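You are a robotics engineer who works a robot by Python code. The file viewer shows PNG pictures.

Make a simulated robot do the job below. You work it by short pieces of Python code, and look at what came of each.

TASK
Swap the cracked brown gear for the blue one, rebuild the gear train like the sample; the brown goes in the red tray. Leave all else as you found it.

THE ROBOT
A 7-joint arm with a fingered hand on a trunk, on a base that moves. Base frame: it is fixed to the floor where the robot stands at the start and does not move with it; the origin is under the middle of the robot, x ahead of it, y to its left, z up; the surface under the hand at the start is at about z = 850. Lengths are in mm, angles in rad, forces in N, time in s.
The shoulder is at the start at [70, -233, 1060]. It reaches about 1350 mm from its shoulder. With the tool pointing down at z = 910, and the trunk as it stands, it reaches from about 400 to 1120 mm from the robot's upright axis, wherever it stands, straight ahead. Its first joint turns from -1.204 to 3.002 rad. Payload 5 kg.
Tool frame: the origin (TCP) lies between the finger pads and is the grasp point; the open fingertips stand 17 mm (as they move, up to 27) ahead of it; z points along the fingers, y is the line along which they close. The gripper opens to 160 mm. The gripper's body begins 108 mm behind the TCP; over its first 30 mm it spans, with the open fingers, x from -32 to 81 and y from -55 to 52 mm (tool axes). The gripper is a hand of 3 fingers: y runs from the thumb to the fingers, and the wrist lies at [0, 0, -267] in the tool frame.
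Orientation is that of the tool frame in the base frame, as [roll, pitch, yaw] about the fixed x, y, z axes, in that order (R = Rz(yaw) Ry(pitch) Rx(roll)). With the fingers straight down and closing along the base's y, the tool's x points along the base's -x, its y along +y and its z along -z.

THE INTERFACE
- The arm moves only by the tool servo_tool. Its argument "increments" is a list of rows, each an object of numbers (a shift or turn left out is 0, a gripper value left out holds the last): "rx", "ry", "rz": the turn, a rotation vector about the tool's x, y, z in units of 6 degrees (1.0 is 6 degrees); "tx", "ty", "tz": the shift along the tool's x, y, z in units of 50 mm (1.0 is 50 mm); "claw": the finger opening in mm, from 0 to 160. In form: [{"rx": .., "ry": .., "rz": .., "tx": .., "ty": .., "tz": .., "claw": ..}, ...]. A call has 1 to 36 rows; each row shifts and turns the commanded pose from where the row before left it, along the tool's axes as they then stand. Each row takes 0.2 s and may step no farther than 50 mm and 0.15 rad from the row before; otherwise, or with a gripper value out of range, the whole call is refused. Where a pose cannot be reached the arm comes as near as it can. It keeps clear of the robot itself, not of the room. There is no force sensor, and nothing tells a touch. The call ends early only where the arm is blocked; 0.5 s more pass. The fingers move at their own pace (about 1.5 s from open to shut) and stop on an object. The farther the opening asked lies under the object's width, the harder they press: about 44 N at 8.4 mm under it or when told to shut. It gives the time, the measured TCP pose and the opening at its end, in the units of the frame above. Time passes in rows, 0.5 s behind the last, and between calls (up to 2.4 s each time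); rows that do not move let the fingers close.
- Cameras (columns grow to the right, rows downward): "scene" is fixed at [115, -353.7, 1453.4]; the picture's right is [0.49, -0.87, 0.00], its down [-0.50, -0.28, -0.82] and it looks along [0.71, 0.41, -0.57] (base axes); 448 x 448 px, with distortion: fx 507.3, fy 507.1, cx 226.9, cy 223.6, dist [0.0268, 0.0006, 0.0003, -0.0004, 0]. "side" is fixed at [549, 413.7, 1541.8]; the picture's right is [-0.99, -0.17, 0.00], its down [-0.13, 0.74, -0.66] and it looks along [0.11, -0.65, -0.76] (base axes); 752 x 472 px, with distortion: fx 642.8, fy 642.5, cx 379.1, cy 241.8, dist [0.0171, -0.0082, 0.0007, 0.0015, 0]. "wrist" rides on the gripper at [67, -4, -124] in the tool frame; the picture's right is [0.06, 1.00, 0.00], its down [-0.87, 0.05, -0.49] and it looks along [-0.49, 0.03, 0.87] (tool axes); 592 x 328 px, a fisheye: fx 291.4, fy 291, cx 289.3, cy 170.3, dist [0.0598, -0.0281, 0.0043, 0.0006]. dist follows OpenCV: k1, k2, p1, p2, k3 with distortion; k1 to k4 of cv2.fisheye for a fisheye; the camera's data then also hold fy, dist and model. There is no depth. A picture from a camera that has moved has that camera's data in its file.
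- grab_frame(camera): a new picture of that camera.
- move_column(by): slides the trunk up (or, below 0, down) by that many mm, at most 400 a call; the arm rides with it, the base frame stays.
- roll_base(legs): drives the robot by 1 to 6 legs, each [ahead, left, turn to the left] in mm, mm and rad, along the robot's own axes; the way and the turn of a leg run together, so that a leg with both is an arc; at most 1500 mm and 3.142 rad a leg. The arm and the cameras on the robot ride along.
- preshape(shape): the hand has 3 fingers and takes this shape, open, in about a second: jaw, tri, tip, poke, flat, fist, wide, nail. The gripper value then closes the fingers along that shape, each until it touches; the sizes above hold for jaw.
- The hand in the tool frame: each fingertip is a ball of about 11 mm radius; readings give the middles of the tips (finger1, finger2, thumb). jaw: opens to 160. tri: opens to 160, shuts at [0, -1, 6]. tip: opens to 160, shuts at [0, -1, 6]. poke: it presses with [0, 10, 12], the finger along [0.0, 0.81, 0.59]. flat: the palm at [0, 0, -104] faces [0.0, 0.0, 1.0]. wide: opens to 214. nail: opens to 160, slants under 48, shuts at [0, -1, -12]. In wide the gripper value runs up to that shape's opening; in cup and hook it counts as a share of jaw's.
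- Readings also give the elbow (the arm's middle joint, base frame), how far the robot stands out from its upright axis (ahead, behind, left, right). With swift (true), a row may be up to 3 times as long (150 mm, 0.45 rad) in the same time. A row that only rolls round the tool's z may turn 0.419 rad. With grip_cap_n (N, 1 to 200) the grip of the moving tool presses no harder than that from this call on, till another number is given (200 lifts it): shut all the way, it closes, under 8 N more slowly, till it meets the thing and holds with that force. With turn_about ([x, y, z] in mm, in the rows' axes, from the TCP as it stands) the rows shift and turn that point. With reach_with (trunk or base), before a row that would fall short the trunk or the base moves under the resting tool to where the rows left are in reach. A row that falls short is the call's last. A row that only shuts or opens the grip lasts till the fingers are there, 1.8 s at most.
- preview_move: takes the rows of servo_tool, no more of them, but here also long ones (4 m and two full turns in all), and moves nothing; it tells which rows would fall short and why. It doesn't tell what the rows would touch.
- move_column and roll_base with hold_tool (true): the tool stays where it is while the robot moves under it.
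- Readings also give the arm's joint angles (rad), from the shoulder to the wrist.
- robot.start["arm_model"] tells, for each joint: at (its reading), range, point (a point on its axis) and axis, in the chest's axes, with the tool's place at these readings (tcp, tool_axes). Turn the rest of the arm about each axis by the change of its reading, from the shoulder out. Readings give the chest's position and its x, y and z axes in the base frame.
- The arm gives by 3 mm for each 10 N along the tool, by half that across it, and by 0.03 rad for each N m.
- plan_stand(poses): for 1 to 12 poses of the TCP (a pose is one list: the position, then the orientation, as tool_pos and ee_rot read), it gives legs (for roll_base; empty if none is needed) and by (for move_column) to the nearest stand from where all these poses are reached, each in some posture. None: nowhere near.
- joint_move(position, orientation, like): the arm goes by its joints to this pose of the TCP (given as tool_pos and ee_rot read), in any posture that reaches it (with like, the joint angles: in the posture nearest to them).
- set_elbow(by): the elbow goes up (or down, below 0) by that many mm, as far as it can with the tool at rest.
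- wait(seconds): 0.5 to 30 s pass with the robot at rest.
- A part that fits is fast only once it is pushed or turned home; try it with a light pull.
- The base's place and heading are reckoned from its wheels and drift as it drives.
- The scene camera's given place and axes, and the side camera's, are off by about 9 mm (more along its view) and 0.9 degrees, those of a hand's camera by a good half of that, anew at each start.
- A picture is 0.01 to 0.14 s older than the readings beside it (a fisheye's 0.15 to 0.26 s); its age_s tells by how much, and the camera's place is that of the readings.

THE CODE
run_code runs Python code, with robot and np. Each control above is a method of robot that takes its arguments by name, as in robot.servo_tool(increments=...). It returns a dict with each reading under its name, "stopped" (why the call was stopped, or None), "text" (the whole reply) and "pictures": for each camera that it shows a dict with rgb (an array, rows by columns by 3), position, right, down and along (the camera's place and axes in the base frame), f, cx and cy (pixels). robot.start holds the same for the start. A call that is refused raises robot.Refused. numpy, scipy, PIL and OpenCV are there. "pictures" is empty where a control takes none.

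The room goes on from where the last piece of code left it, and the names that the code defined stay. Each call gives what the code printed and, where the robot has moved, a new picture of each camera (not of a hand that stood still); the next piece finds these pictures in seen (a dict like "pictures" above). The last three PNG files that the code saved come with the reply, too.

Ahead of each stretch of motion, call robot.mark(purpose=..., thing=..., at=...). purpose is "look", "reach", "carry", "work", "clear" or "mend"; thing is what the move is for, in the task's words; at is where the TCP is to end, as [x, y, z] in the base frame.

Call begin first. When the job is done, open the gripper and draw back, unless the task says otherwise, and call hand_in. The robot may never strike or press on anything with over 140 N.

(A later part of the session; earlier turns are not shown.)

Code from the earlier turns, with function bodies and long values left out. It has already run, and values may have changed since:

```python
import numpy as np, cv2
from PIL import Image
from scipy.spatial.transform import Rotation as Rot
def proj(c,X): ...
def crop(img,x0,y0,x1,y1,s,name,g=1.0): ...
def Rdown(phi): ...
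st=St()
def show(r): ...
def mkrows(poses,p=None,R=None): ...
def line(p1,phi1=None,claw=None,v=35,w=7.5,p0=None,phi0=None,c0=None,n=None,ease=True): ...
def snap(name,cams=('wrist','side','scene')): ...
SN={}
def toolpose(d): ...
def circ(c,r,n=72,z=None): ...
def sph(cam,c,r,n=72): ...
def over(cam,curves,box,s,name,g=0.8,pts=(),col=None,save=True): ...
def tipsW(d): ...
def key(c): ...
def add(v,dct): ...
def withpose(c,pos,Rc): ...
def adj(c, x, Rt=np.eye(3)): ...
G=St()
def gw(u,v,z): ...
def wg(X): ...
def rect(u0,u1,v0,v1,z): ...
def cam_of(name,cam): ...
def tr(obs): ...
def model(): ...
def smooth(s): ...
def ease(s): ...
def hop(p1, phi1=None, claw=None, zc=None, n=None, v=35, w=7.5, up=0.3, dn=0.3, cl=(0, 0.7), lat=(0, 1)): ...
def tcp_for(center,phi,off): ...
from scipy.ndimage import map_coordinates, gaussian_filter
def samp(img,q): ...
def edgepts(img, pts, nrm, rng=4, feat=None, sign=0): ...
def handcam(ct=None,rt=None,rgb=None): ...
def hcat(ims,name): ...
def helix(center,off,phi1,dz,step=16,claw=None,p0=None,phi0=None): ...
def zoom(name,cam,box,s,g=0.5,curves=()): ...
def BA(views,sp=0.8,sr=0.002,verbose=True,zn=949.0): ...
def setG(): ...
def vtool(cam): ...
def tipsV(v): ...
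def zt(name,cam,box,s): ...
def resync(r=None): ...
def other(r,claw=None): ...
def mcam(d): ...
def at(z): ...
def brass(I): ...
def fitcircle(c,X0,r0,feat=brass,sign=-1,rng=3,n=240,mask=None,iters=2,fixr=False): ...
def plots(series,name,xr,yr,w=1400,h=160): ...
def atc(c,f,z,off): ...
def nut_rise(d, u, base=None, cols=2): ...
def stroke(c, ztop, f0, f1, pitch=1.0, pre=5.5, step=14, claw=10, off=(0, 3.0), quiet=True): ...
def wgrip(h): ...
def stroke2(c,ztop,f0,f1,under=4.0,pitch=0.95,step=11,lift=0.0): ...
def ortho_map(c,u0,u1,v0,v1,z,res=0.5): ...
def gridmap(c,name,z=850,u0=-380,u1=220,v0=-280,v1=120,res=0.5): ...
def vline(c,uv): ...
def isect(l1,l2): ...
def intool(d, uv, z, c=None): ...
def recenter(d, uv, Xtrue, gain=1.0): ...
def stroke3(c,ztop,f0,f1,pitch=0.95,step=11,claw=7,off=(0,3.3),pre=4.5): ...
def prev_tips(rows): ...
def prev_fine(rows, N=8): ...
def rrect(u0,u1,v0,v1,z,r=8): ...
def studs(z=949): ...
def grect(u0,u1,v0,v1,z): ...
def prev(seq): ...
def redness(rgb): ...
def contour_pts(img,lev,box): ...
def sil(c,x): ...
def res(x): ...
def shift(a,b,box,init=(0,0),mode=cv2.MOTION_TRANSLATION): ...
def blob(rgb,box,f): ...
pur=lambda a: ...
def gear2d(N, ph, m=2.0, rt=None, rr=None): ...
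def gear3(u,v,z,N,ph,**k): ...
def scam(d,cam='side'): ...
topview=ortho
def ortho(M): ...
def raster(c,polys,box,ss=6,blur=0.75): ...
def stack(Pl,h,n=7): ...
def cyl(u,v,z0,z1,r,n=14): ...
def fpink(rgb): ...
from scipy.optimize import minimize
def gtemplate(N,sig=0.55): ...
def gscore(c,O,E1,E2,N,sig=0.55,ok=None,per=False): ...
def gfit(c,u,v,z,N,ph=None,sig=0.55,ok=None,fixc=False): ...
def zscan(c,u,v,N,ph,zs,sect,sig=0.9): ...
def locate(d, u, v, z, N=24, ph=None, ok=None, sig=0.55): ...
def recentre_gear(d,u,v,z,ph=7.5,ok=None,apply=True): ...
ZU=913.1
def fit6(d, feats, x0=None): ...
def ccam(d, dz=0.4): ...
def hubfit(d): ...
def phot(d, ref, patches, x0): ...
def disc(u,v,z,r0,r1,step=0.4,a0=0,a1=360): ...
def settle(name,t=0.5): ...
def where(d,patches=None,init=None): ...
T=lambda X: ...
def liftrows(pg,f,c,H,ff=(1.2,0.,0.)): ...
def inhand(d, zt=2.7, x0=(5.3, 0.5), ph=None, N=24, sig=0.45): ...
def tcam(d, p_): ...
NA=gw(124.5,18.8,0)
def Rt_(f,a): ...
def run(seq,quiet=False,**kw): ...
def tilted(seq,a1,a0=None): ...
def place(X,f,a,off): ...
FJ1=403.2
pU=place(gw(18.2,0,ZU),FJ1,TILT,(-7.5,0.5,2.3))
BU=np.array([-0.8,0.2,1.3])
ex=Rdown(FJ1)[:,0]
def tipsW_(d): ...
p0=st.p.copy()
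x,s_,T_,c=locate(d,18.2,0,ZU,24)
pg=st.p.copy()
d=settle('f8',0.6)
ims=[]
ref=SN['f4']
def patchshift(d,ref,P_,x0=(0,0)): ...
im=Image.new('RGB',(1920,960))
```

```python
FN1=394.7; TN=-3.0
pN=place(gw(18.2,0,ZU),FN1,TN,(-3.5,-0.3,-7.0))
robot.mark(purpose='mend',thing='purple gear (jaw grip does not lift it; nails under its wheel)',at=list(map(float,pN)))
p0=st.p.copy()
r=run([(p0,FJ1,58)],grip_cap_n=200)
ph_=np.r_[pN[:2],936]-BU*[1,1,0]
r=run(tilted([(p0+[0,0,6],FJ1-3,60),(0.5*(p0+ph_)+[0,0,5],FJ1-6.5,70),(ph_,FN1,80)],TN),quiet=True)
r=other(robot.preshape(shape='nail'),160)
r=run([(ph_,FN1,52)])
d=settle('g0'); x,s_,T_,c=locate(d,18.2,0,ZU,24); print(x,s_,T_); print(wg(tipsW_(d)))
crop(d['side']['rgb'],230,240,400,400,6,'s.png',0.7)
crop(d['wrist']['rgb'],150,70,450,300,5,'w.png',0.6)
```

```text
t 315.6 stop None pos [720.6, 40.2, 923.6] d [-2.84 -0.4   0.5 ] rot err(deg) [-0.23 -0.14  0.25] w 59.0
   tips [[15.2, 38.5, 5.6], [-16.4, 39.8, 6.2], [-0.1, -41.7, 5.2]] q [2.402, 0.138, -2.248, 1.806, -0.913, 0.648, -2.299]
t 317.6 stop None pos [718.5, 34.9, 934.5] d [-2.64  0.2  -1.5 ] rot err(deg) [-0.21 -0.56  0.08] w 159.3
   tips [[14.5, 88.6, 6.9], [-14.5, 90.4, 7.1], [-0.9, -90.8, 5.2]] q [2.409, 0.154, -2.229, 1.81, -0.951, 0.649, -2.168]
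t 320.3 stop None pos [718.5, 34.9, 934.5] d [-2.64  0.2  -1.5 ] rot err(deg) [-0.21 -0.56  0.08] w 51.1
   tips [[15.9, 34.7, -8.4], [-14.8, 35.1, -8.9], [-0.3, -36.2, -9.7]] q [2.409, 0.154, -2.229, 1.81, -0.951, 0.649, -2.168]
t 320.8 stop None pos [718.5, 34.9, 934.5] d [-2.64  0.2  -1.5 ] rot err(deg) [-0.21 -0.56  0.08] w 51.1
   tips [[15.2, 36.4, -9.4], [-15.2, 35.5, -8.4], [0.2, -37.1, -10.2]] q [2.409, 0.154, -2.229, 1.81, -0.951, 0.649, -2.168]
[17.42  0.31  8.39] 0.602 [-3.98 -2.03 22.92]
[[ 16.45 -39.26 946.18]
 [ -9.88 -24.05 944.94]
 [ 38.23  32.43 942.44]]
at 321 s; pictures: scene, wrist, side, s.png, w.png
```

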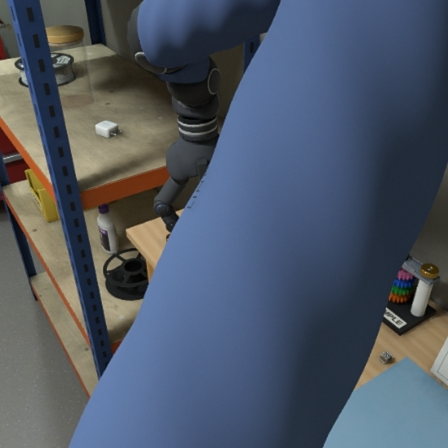

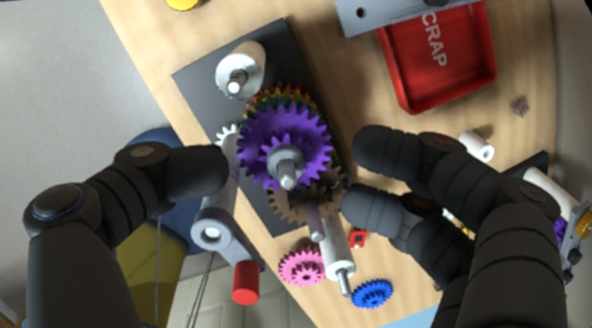

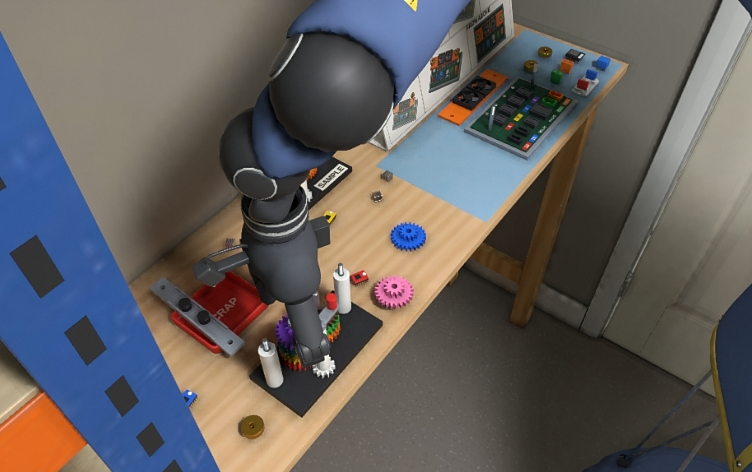

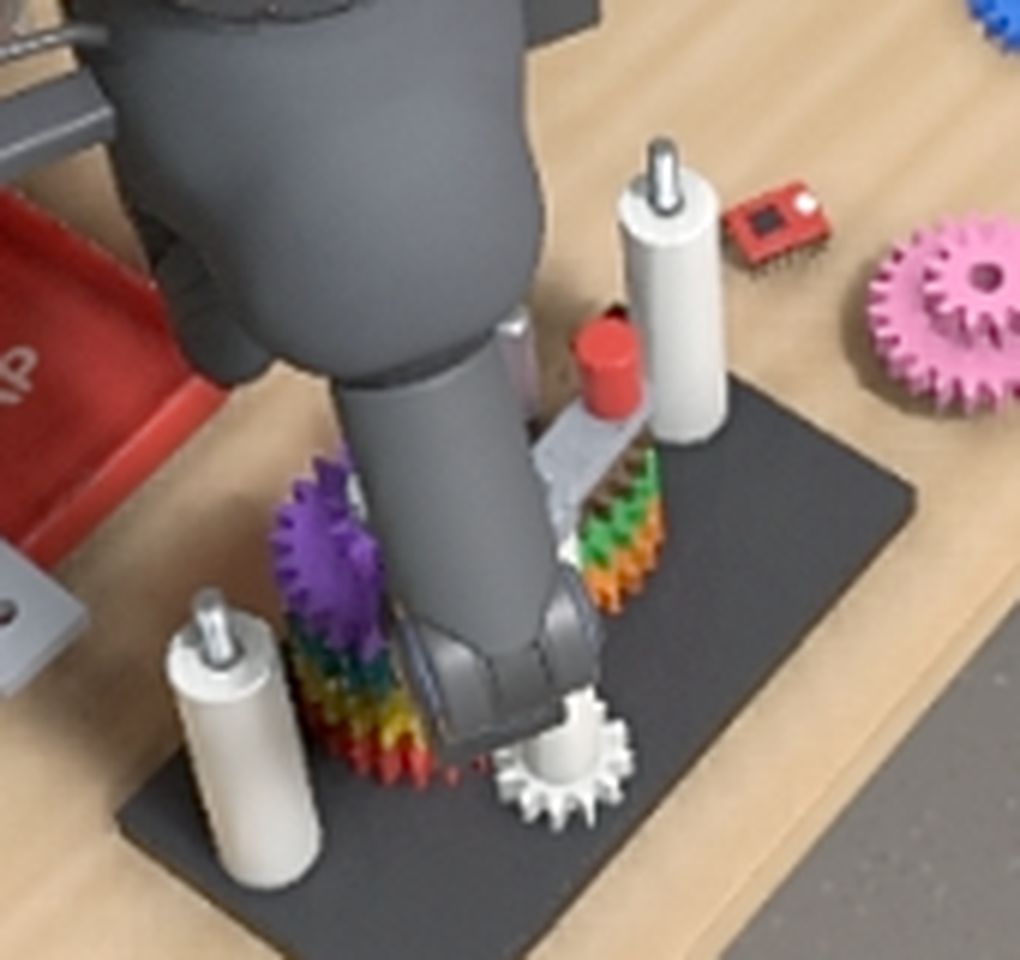

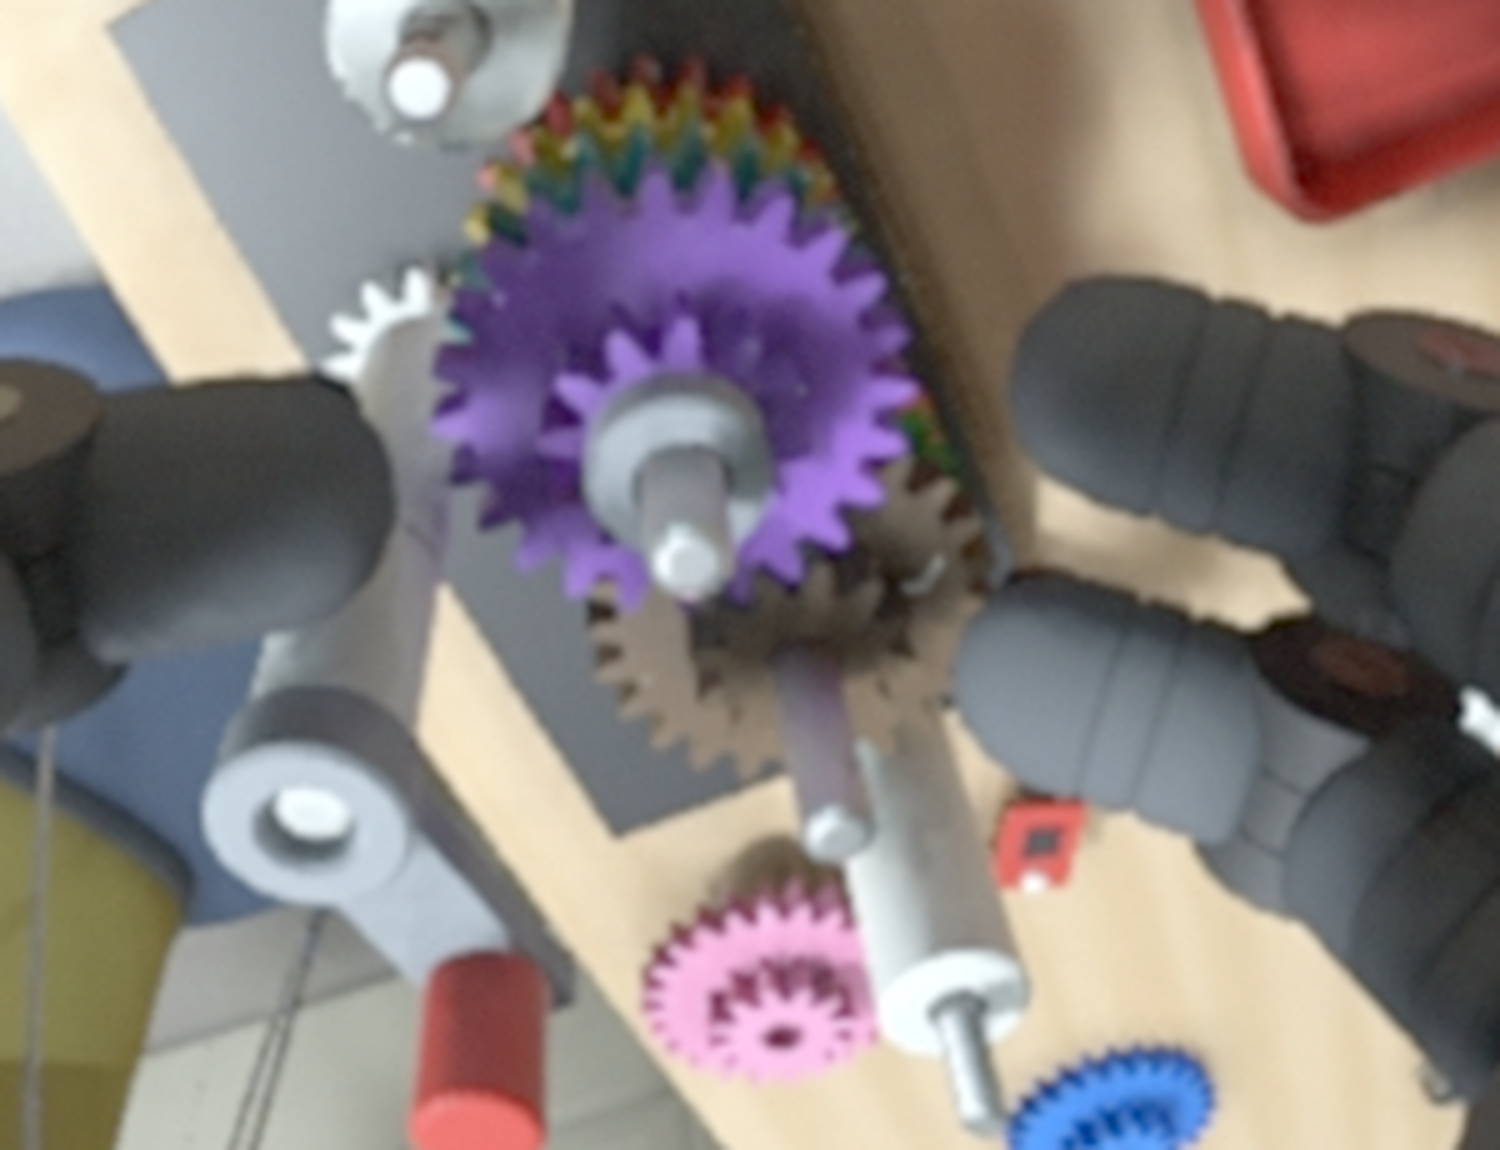

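```python
def _t2(a): return np.array([a,0.]) if np.ndim(a)==0 else np.array(a,float)
def Rt_(f,a): a=_t2(a); return Rdown(f)@Rot.from_rotvec([np.radians(a[0]),np.radians(a[1]),0]).as_matrix()
def tilted(seq,a1,a0=None):
    a0=_t2(st.tilt if a0 is None else a0); a1=_t2(a1); n=len(seq)
    return [tuple(r_[:3])+(a0+(a1-a0)*(i+1)/n,) for i,r_ in enumerate(seq)]
d=SN['g0']; x,s_,T_,c=locate(d,18.2,0,ZU,24); pv=vtool(c)[0]+gw(18.2,0,0)-gw(x[0],x[1],0); eN=pv-st.p; print(eN)
TN=(-3.0,-2.5)
pN=place(gw(18.2,0,ZU),FN1,TN,(-3.3,-0.2,-8.0)); print(pN)
BN=np.array([-1.0,0.6,1.3])
p1=pN-BN+[0,0,6]
r=run(tilted(line(p1,FN1,52,n=4),TN)+[(pN-BN+[0,0,3],FN1,49),(pN-BN+[0,0,0.5],FN1,48),(pN-BN+[0,0,-0.6],FN1,48)])
d=settle('g1'); x,s_,T_,c=locate(d,18.2,0,ZU,24); print(x,s_,T_); print(wg(tipsW_(d)))
crop(d['side']['rgb'],230,240,400,400,6,'s.png',0.7)
crop(d['wrist']['rgb'],150,70,450,300,5,'w.png',0.6)
```

```text
[-0.52  0.4   0.12]
[719.85  34.58 904.99]
t 322.6 stop None pos [718.8, 33.9, 904.3] d [-2.04 -0.1   1.2 ] rot err(deg) [-0.23 -0.43  0.16] w 47.3
   tips [[15.4, 32.4, -12.0], [-15.8, 34.7, -12.0], [-0.6, -35.8, -13.8]] q [2.367, 0.127, -2.246, 1.794, -0.956, 0.653, -2.176]
t 323.2 stop None pos [719.1, 33.6, 903.8] d [-1.74 -0.4   0.7 ] rot err(deg) [-0.23 -0.43  0.27] w 48.6
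   tips [[15.2, 33.1, -12.1], [-15.8, 34.7, -12.0], [-0.3, -35.9, -13.2]] q [2.365, 0.127, -2.246, 1.794, -0.956, 0.651, -2.176]
[18.73  0.26  4.32] 0.63 [-4.17  0.27 -8.31]
[[ 17.81 -37.65 917.23]
 [-10.22 -24.37 918.47]
 [ 36.77  30.45 914.84]]
at 324 s; pictures: scene, wrist, side, s.png, w.png
```

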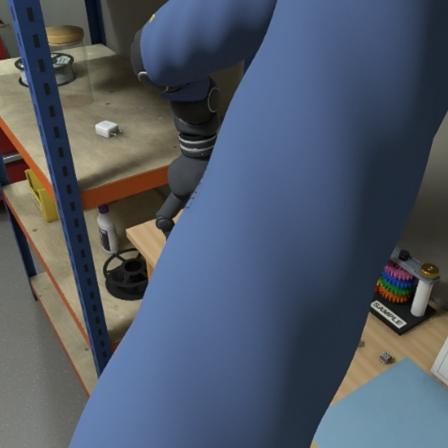

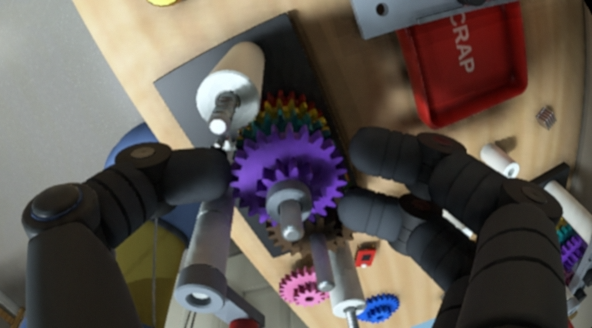

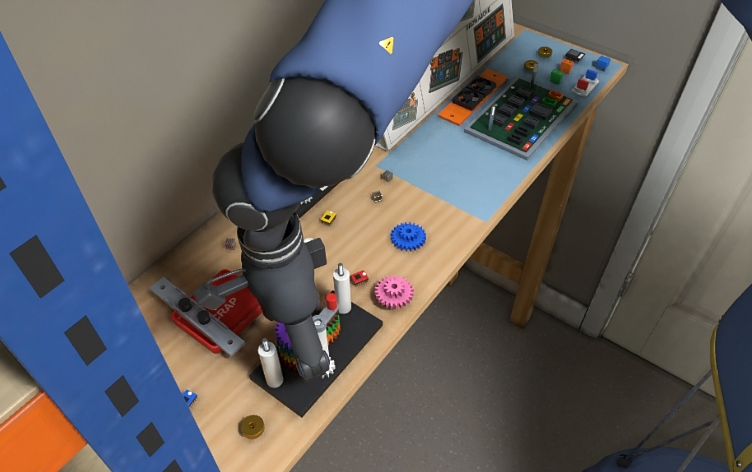

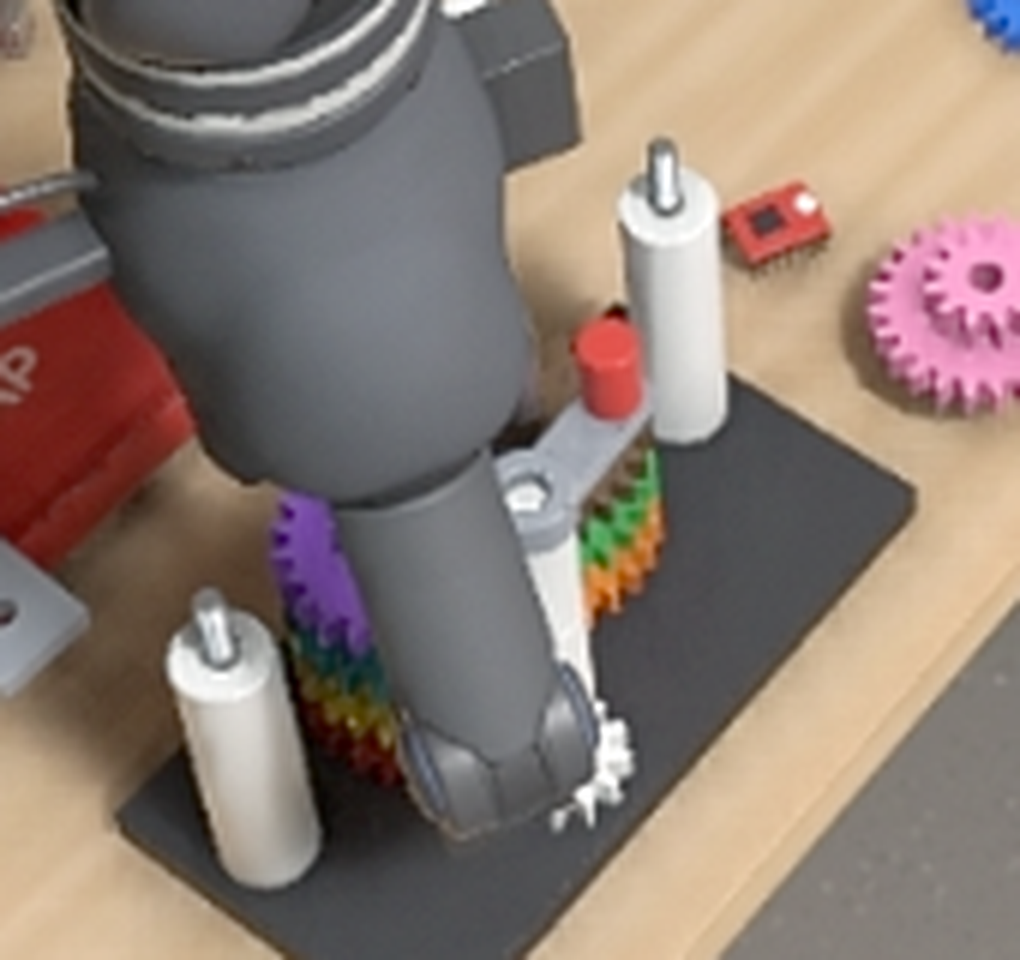

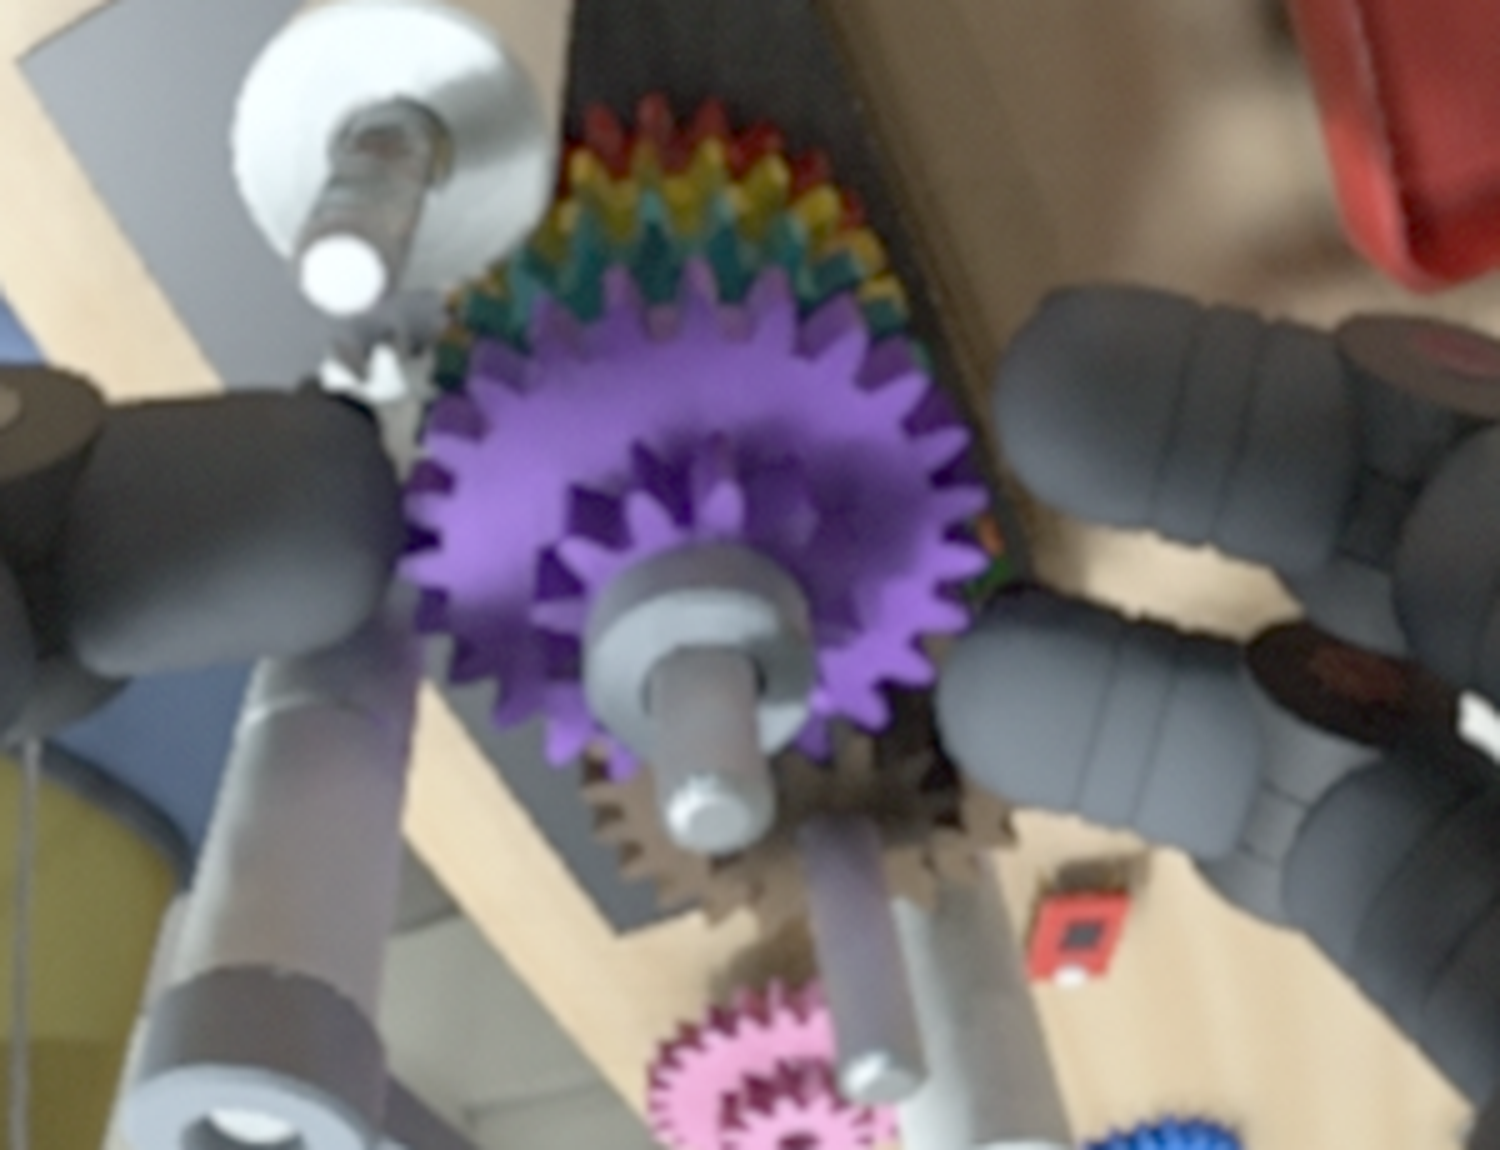

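```python
pg=st.p.copy()
r=run([(pg,FN1,34)],grip_cap_n=10)
r=other(robot.wait(seconds=0.6))
d=settle('g2',0.6); x,s_,T_,c=locate(d,18.2,0,ZU,24); print(x,s_,T_); print(wg(tipsW_(d)))
crop(d['wrist']['rgb'],150,70,450,300,5,'w.png',0.6)
```

```text
t 326.0 stop None pos [719.1, 34.7, 904.1] d [-1.74  0.7   1.  ] rot err(deg) [-0.23 -0.43  0.27] w 39.3
   tips [[15.6, 28.4, -12.0], [-15.7, 29.7, -12.1], [0.4, -31.1, -13.7]] q [2.365, 0.127, -2.246, 1.792, -0.956, 0.653, -2.176]
t 326.7 stop None pos [718.8, 34.9, 904.4] d [-2.04  0.9   1.3 ] rot err(deg) [-0.16 -0.53  0.27] w 36.6
   tips [[14.9, 26.8, -13.4], [-14.7, 28.5, -13.2], [0.3, -30.1, -13.4]] q [2.367, 0.127, -2.244, 1.792, -0.956, 0.654, -2.178]
t 327.4 stop None pos [718.6, 34.6, 904.6] d [-2.24  0.6   1.5 ] rot err(deg) [-0.21 -0.35  0.33] w 36.9
   tips [[15.1, 26.8, -11.6], [-14.3, 30.0, -12.3], [0.3, -30.1, -13.4]] q [2.367, 0.127, -2.244, 1.791, -0.956, 0.656, -2.178]
[19.77  0.35  2.94] 0.448 [-3.61  0.69 -7.57]
[[ 21.36 -31.19 917.12]
 [ -5.97 -20.08 919.21]
 [ 35.23  25.96 916.19]]
at 328 s; pictures: scene, wrist, side, w.png
```

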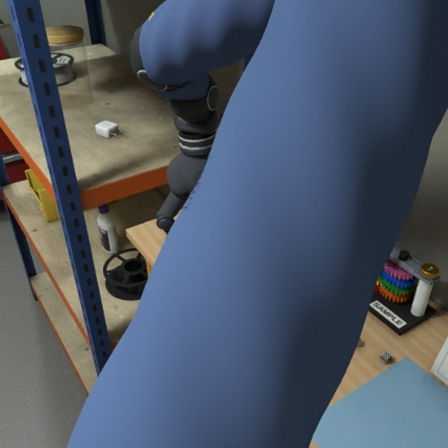

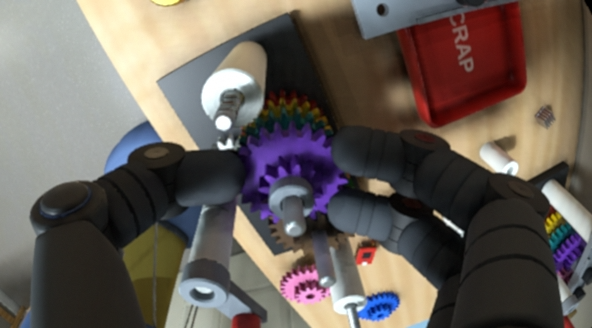

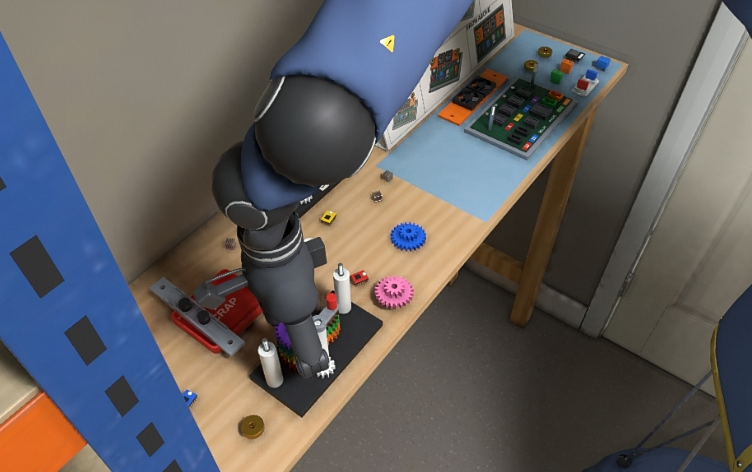

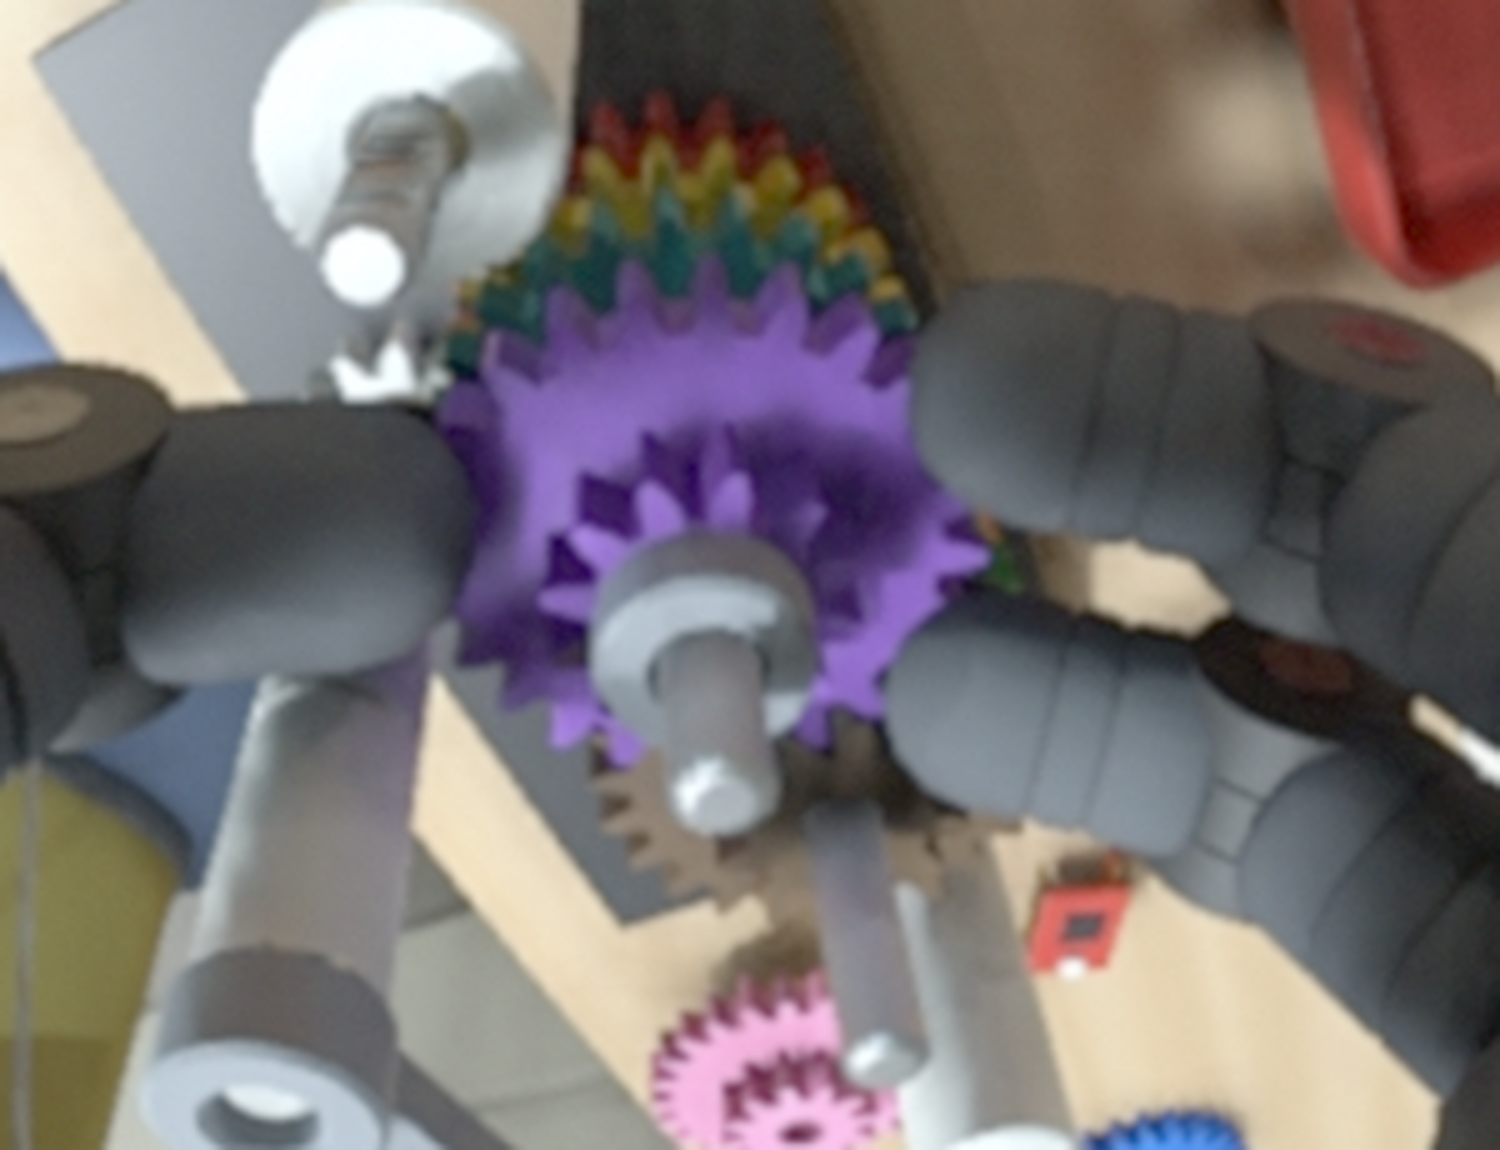

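```python
robot.mark(purpose='carry',thing='purple gear with its spacer (set aside on the other nut)',at=[float(NA[0]),float(NA[1]),862.])
pg=st.p.copy()
r=run([(pg+np.array([0.6,0.2,0])*min(1,z/5)+[0,0,z],FN1,34) for z in (2,4,7,10,13)])
d=settle('g3',0.8); print(wg(tipsW_(d)))
for z in (0,6,12): print(z,locate(d,18.2,0,ZU+z,24)[:3])
hcat([zoom(n,'side',(265,285,325,365),10,0.6) for n in ('g2','g3')],'s.png')
crop(d['wrist']['rgb'],150,70,450,300,5,'w.png',0.6)
```

```text
t 329.4 stop None pos [718.3, 32.7, 915.2] d [-3.14 -1.5  -0.9 ] rot err(deg) [-0.26 -0.39  0.33] w 32.7
   tips [[14.8, 25.2, -11.7], [-14.7, 27.4, -12.3], [0.5, -29.0, -13.6]] q [2.379, 0.129, -2.241, 1.789, -0.965, 0.668, -2.183]
t 330.2 stop None pos [718.5, 32.7, 915.4] d [-2.94 -1.5  -0.7 ] rot err(deg) [-0.26 -0.39  0.39] w 32.7
   tips [[15.6, 25.9, -11.9], [-14.6, 26.7, -12.1], [0.5, -29.0, -13.6]] q [2.379, 0.129, -2.241, 1.787, -0.965, 0.67, -2.185]
[[ 20.54 -31.38 928.17]
 [ -6.41 -17.82 929.66]
 [ 33.14  24.17 927.22]]
0 (array([16.26, -0.87,  7.04]), np.float64(0.324), array([-3.73,  1.94,  4.03]))
6 (array([17.56,  1.42,  1.89]), np.float64(0.473), array([-3.91, -0.33, -2.11]))
12 (array([19.49, -2.42, 10.1 ]), np.float64(0.311), array([-0.63,  2.5 , -8.09]))
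at 330 s; pictures: scene, wrist, side, s.png, w.png
```

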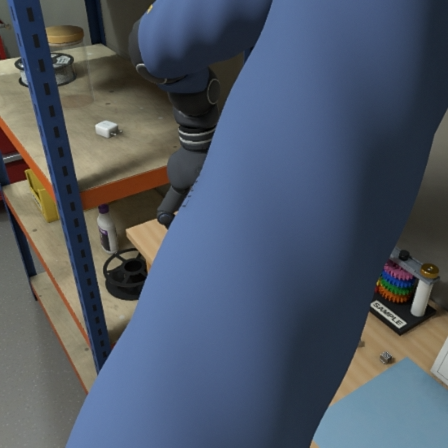

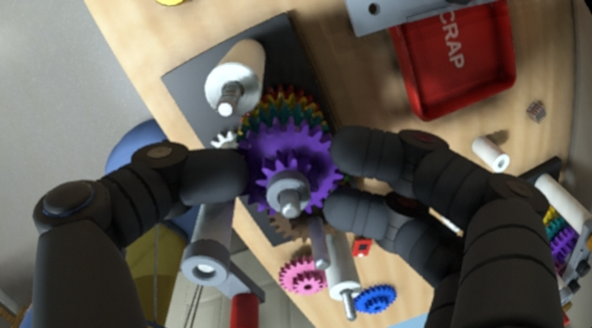

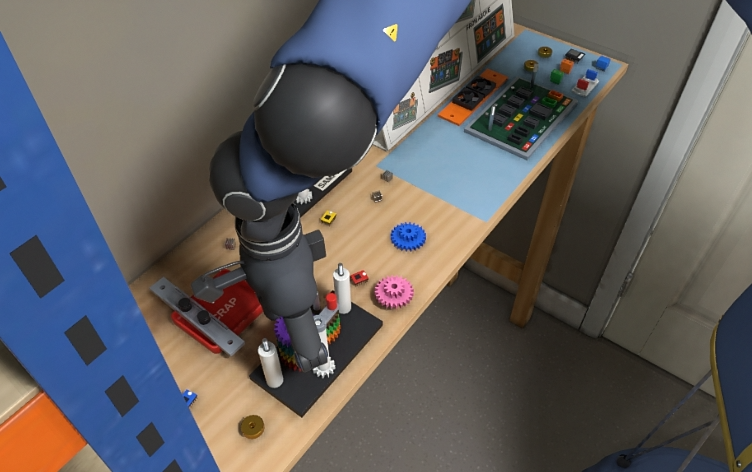

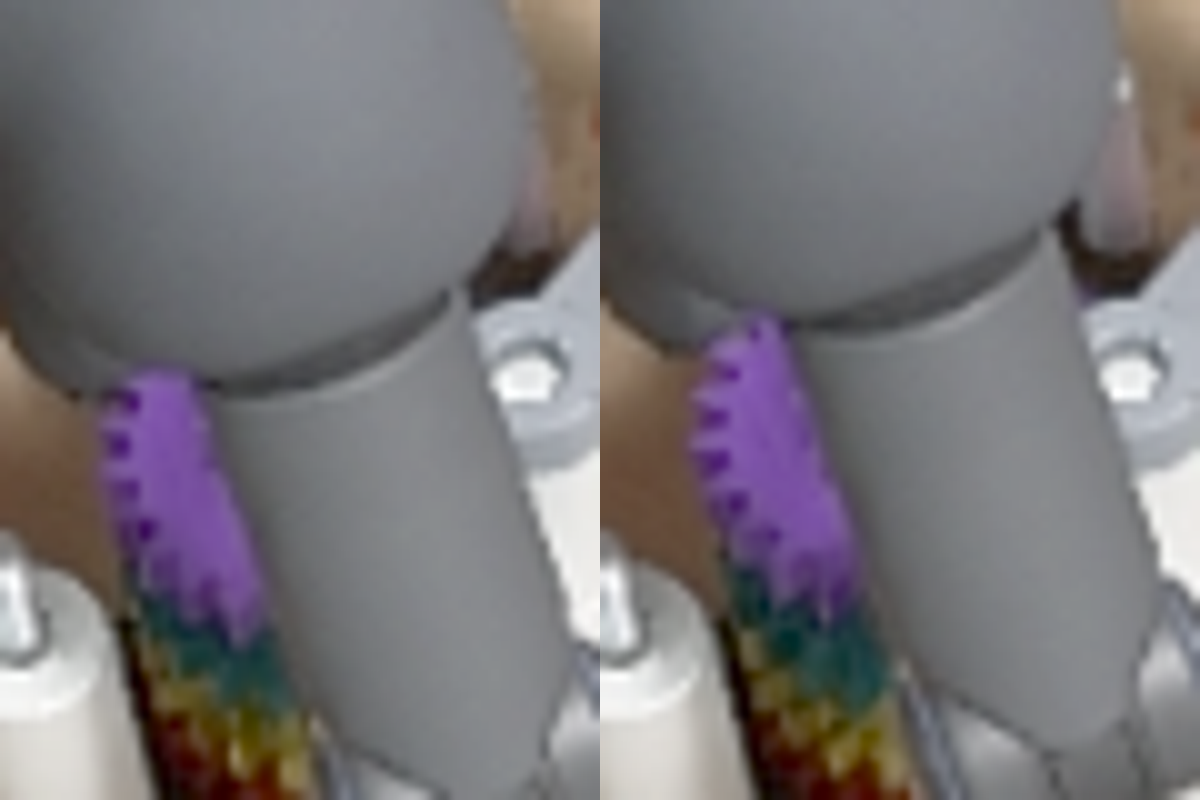

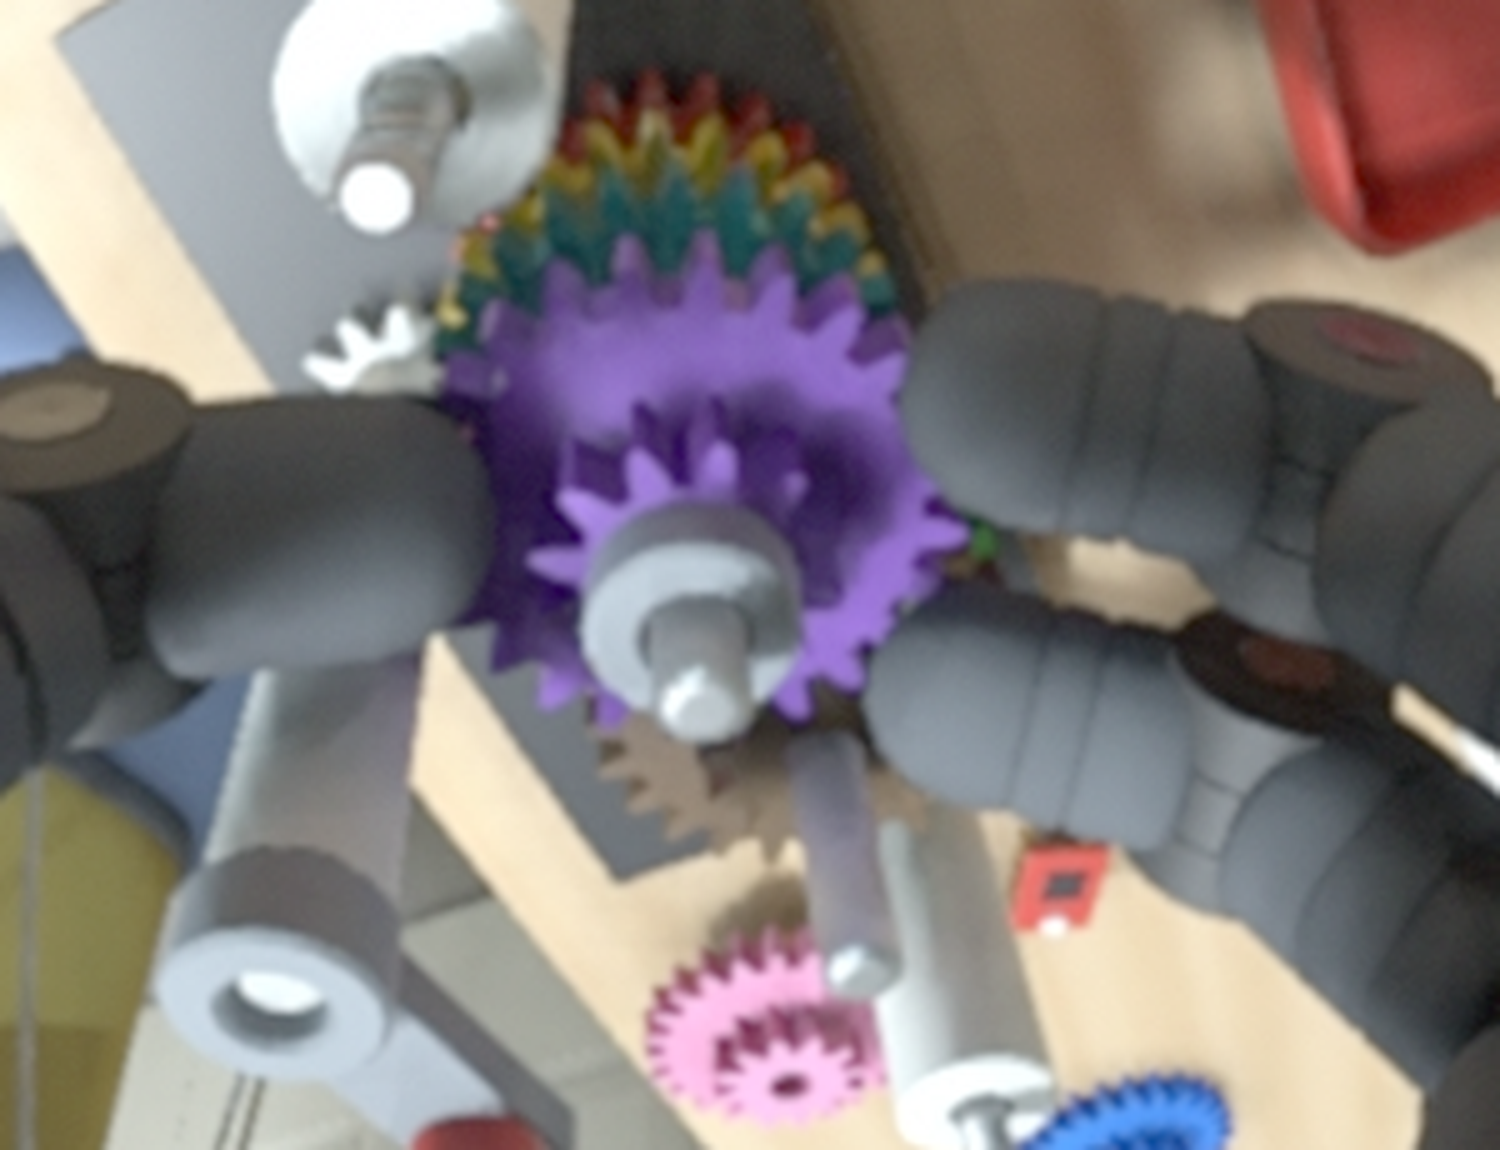

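```python
def z_side(d,u,sect,zs,phs):
    c=scam(d); best=[]
    for ph in phs:
        a=np.radians(ph); E1=np.cos(a)*G.u+np.sin(a)*G.v; E2=-np.sin(a)*G.u+np.cos(a)*G.v
        ang=ph+(np.arange(24)+.5)*15; ok=((ang-sect[0])%360)<(sect[1]-sect[0])
        best+= [(round(float(gscore(c,gw(u,0,z),E1,E2,24,0.9,ok)),2),round(z,1),ph) for z in zs]
    return sorted(best)[::-1][:4]
print(z_side(SN['g2'],18.2,(-60,10),np.arange(908,926,.25),[2,3,4]))
print(z_side(SN['g3'],18.2,(-70,10),np.arange(908,926,.25),[1,2,3]))
# from the wrist: spacer top against the axle tip
for n in ('g1','g2','g3'):
    d=SN[n]; c=mcam(d); a,fa=patchshift(d,SN['g1'],disc(18.2,0.3,943,0,4,.2))
    out=[]
    for z in np.arange(911,924,1.):
        x,s_=gfit(c,18.7+a[0]-(z-ZU if n!='g3' else z-919)*0.0,0.3+a[1],z,24,ph=(4.3 if n=='g1' else 2.5)); out.append((z,*np.round(x[:2]-a,1),round(s_,2)))
    print(n,a,[o_ for o_ in out if o_[3]>0.4])
hcat([topview(mcam(SN['g3']),5,0,45,z,0.1,0.6,curves=[gear3(-18.7,1,913.5,12,-5)]) for z in (913.5,920.5)],'w.png')
```

```text
[(0.7, np.float64(913.8), 4), (0.7, np.float64(913.5), 4), (0.7, np.float64(913.0), 3), (0.7, np.float64(912.8), 3)]
[(0.81, np.float64(919.0), 3), (0.81, np.float64(918.8), 3), (0.8, np.float64(918.5), 3), (0.79, np.float64(919.2), 3)]
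g1 [0. 0.] [(np.float64(911.0), np.float64(17.4), np.float64(0.7), np.float64(0.59)), (np.float64(912.0), np.float64(18.0), np.float64(0.5), np.float64(0.62)), (np.float64(913.0), np.float64(18.7), np.float64(0.3), np.float64(0.63)), (np.float64(914.0), np.float64(19.3), np.float64(0.0), np.float64(0.63)), (np.float64(915.0), np.float64(19.9), np.float64(-0.2), np.float64(0.61)), (np.float64(916.0), np.float64(20.6), np.float64(-0.4), np.float64(0.58)), (np.float64(917.0), np.float64(21.3), np.float64(-0.6), np.float64(0.54)), (np.float64(918.0), np.float64(22.0), np.float64(-0.8), np.float64(0.51))]
g2 [ 1.58 -0.36] [(np.float64(911.0), np.float64(16.9), np.float64(1.2), np.float64(0.45)), (np.float64(912.0), np.float64(17.5), np.float64(1.0), np.float64(0.46)), (np.float64(913.0), np.float64(18.1), np.float64(0.7), np.float64(0.45)), (np.float64(914.0), np.float64(18.8), np.float64(0.5), np.float64(0.43)), (np.float64(915.0), np.float64(19.5), np.float64(0.2), np.float64(0.41))]
g3 [-1.3   1.01] [(np.float64(914.0), np.float64(15.9), np.float64(1.4), np.float64(0.46)), (np.float64(915.0), np.float64(16.5), np.float64(1.2), np.float64(0.47)), (np.float64(916.0), np.float64(17.1), np.float64(1.0), np.float64(0.48)), (np.float64(917.0), np.float64(17.6), np.float64(0.8), np.float64(0.49)), (np.float64(918.0), np.float64(18.2), np.float64(0.6), np.float64(0.48)), (np.float64(919.0), np.float64(18.8), np.float64(0.4), np.float64(0.47)), (np.float64(920.0), np.float64(19.4), np.float64(0.3), np.float64(0.46)), (np.float64(921.0), np.float64(20.1), np.float64(0.1), np.float64(0.44)), (np.float64(922.0), np.float64(20.9), np.float64(-0.2), np.float64(0.43)), (np.float64(923.0), np.float64(21.8), np.float64(-0.5), np.float64(0.41))]
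at 330 s; pictures: w.png
```

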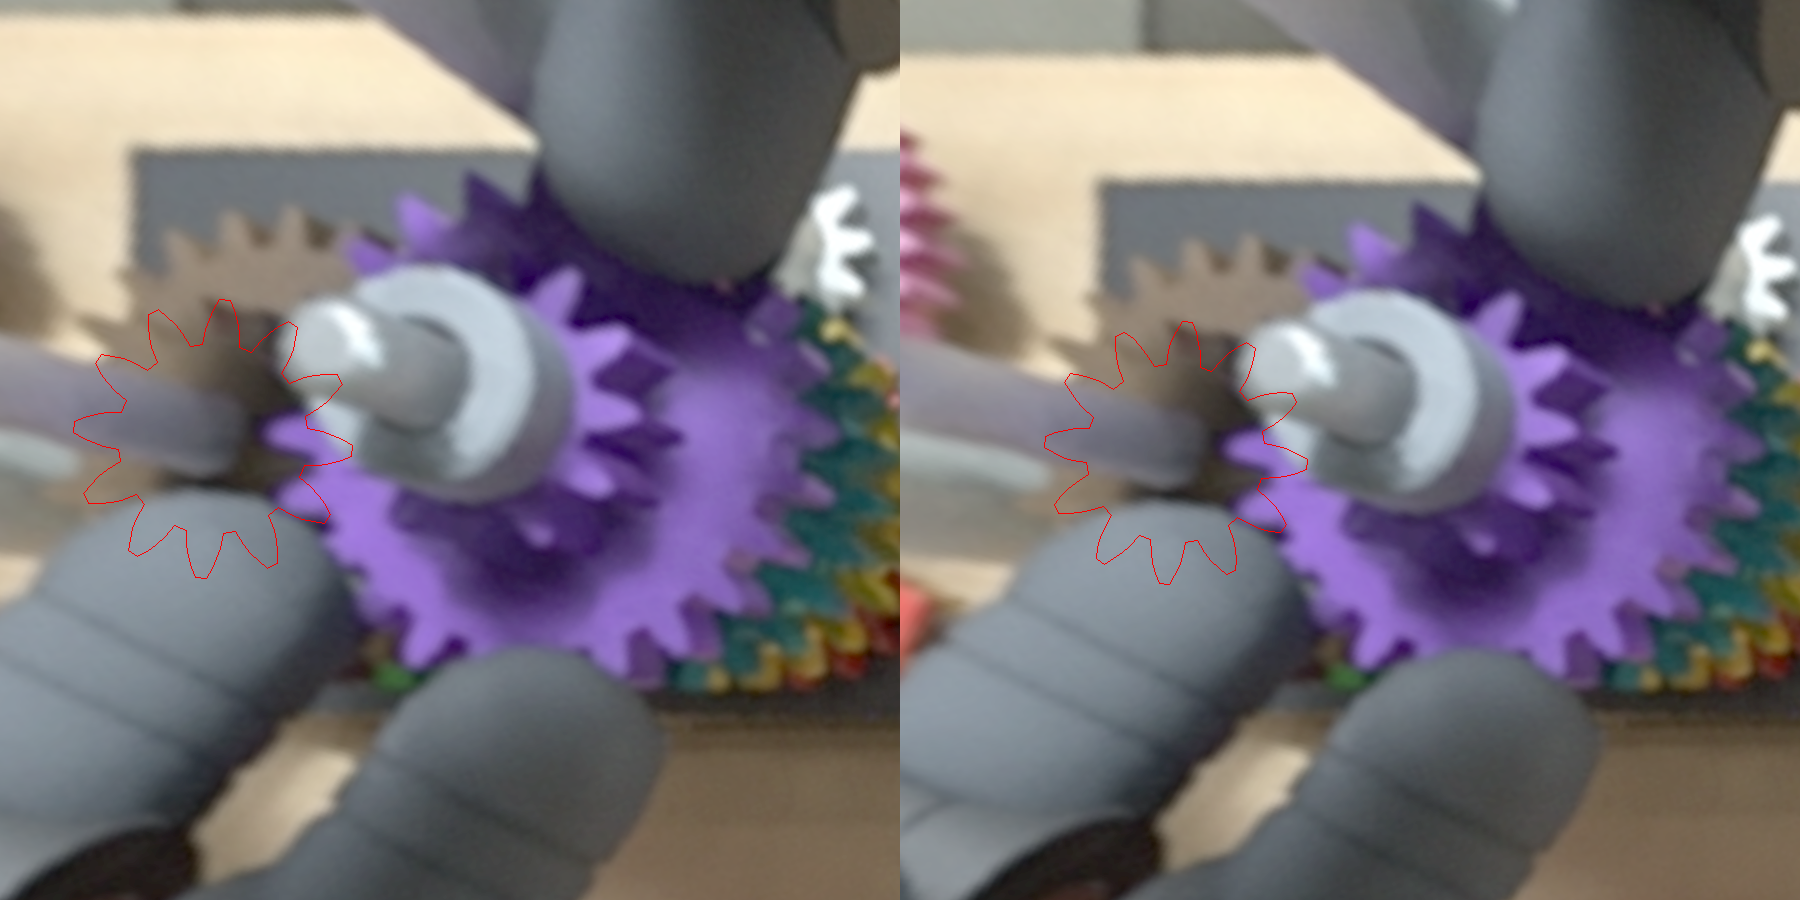

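```python
d=snap('g4')
Image.fromarray(d['wrist']['rgb']).resize((1184,656),Image.LANCZOS).save('w.png')
Image.fromarray(d['side']['rgb']).resize((1504,944),Image.LANCZOS).save('s.png')
Image.fromarray(d['scene']['rgb']).resize((896,896),Image.LANCZOS).save('c.png')
print(d['r'])
```

```text
{'stopped': None, 'text': 'clock: 330.2\ntool_pos: [718.5, 32.7, 915.4]\nee_rot: [3.082, 0.041, 0.611]\nwidth: 32.7\nshape: nail\nfingertips: [[15.6, 25.9, -11.9], [-14.6, 26.7, -12.1], [0.5, -29.0, -13.6]]\njoint angles: [2.379, 0.129, -2.241, 1.787, -0.965, 0.67, -2.185]\nelbow: [477.2, -275.9, 1447.0]\ntrunk travel left (down, up): [-450.0, 490.0]\nrobot x, y, heading: [-2.0, -1.3, 0.002]\nstands out: [797.0, 280.0, 280.0, 363.0]\nchest position: [3.8, -2.3, 1060.4]\nchest axes: [[1.0, 0.0014, -0.0043], [-0.0014, 1.0, 0.0018], [0.0043, -0.0018, 1.0]]', 'clock': 330.2, 'tool_pos': [718.5, 32.7, 915.4], 'ee_rot': [3.082, 0.041, 0.611], 'width': 32.7, 'shape': 'nail', 'fingertips': [[15.6, 25.9, -11.9], [-14.6, 26.7, -12.1], [0.5, -29.0, -13.6]], 'joint angles': [2.379, 0.129, -2.241, 1.787, -0.965, 0.67, -2.185], 'elbow': [477.2, -275.9, 1447.0], 'trunk travel left (down, up)': [-450.0, 490.0], 'robot x, y, heading': [-2.0, -1.3, 0.002], 'stands out': [797.0, 280.0, 280.0, 363.0], 'chest position': [3.8, -2.3, 1060.4], 'chest axes': [[1.0, 0.0014, -0.0043], [-0.0014, 1.0, 0.0018], [0.0043, -0.0018, 1.0]]}
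at 330 s; pictures: w.png, s.png, c.png
```

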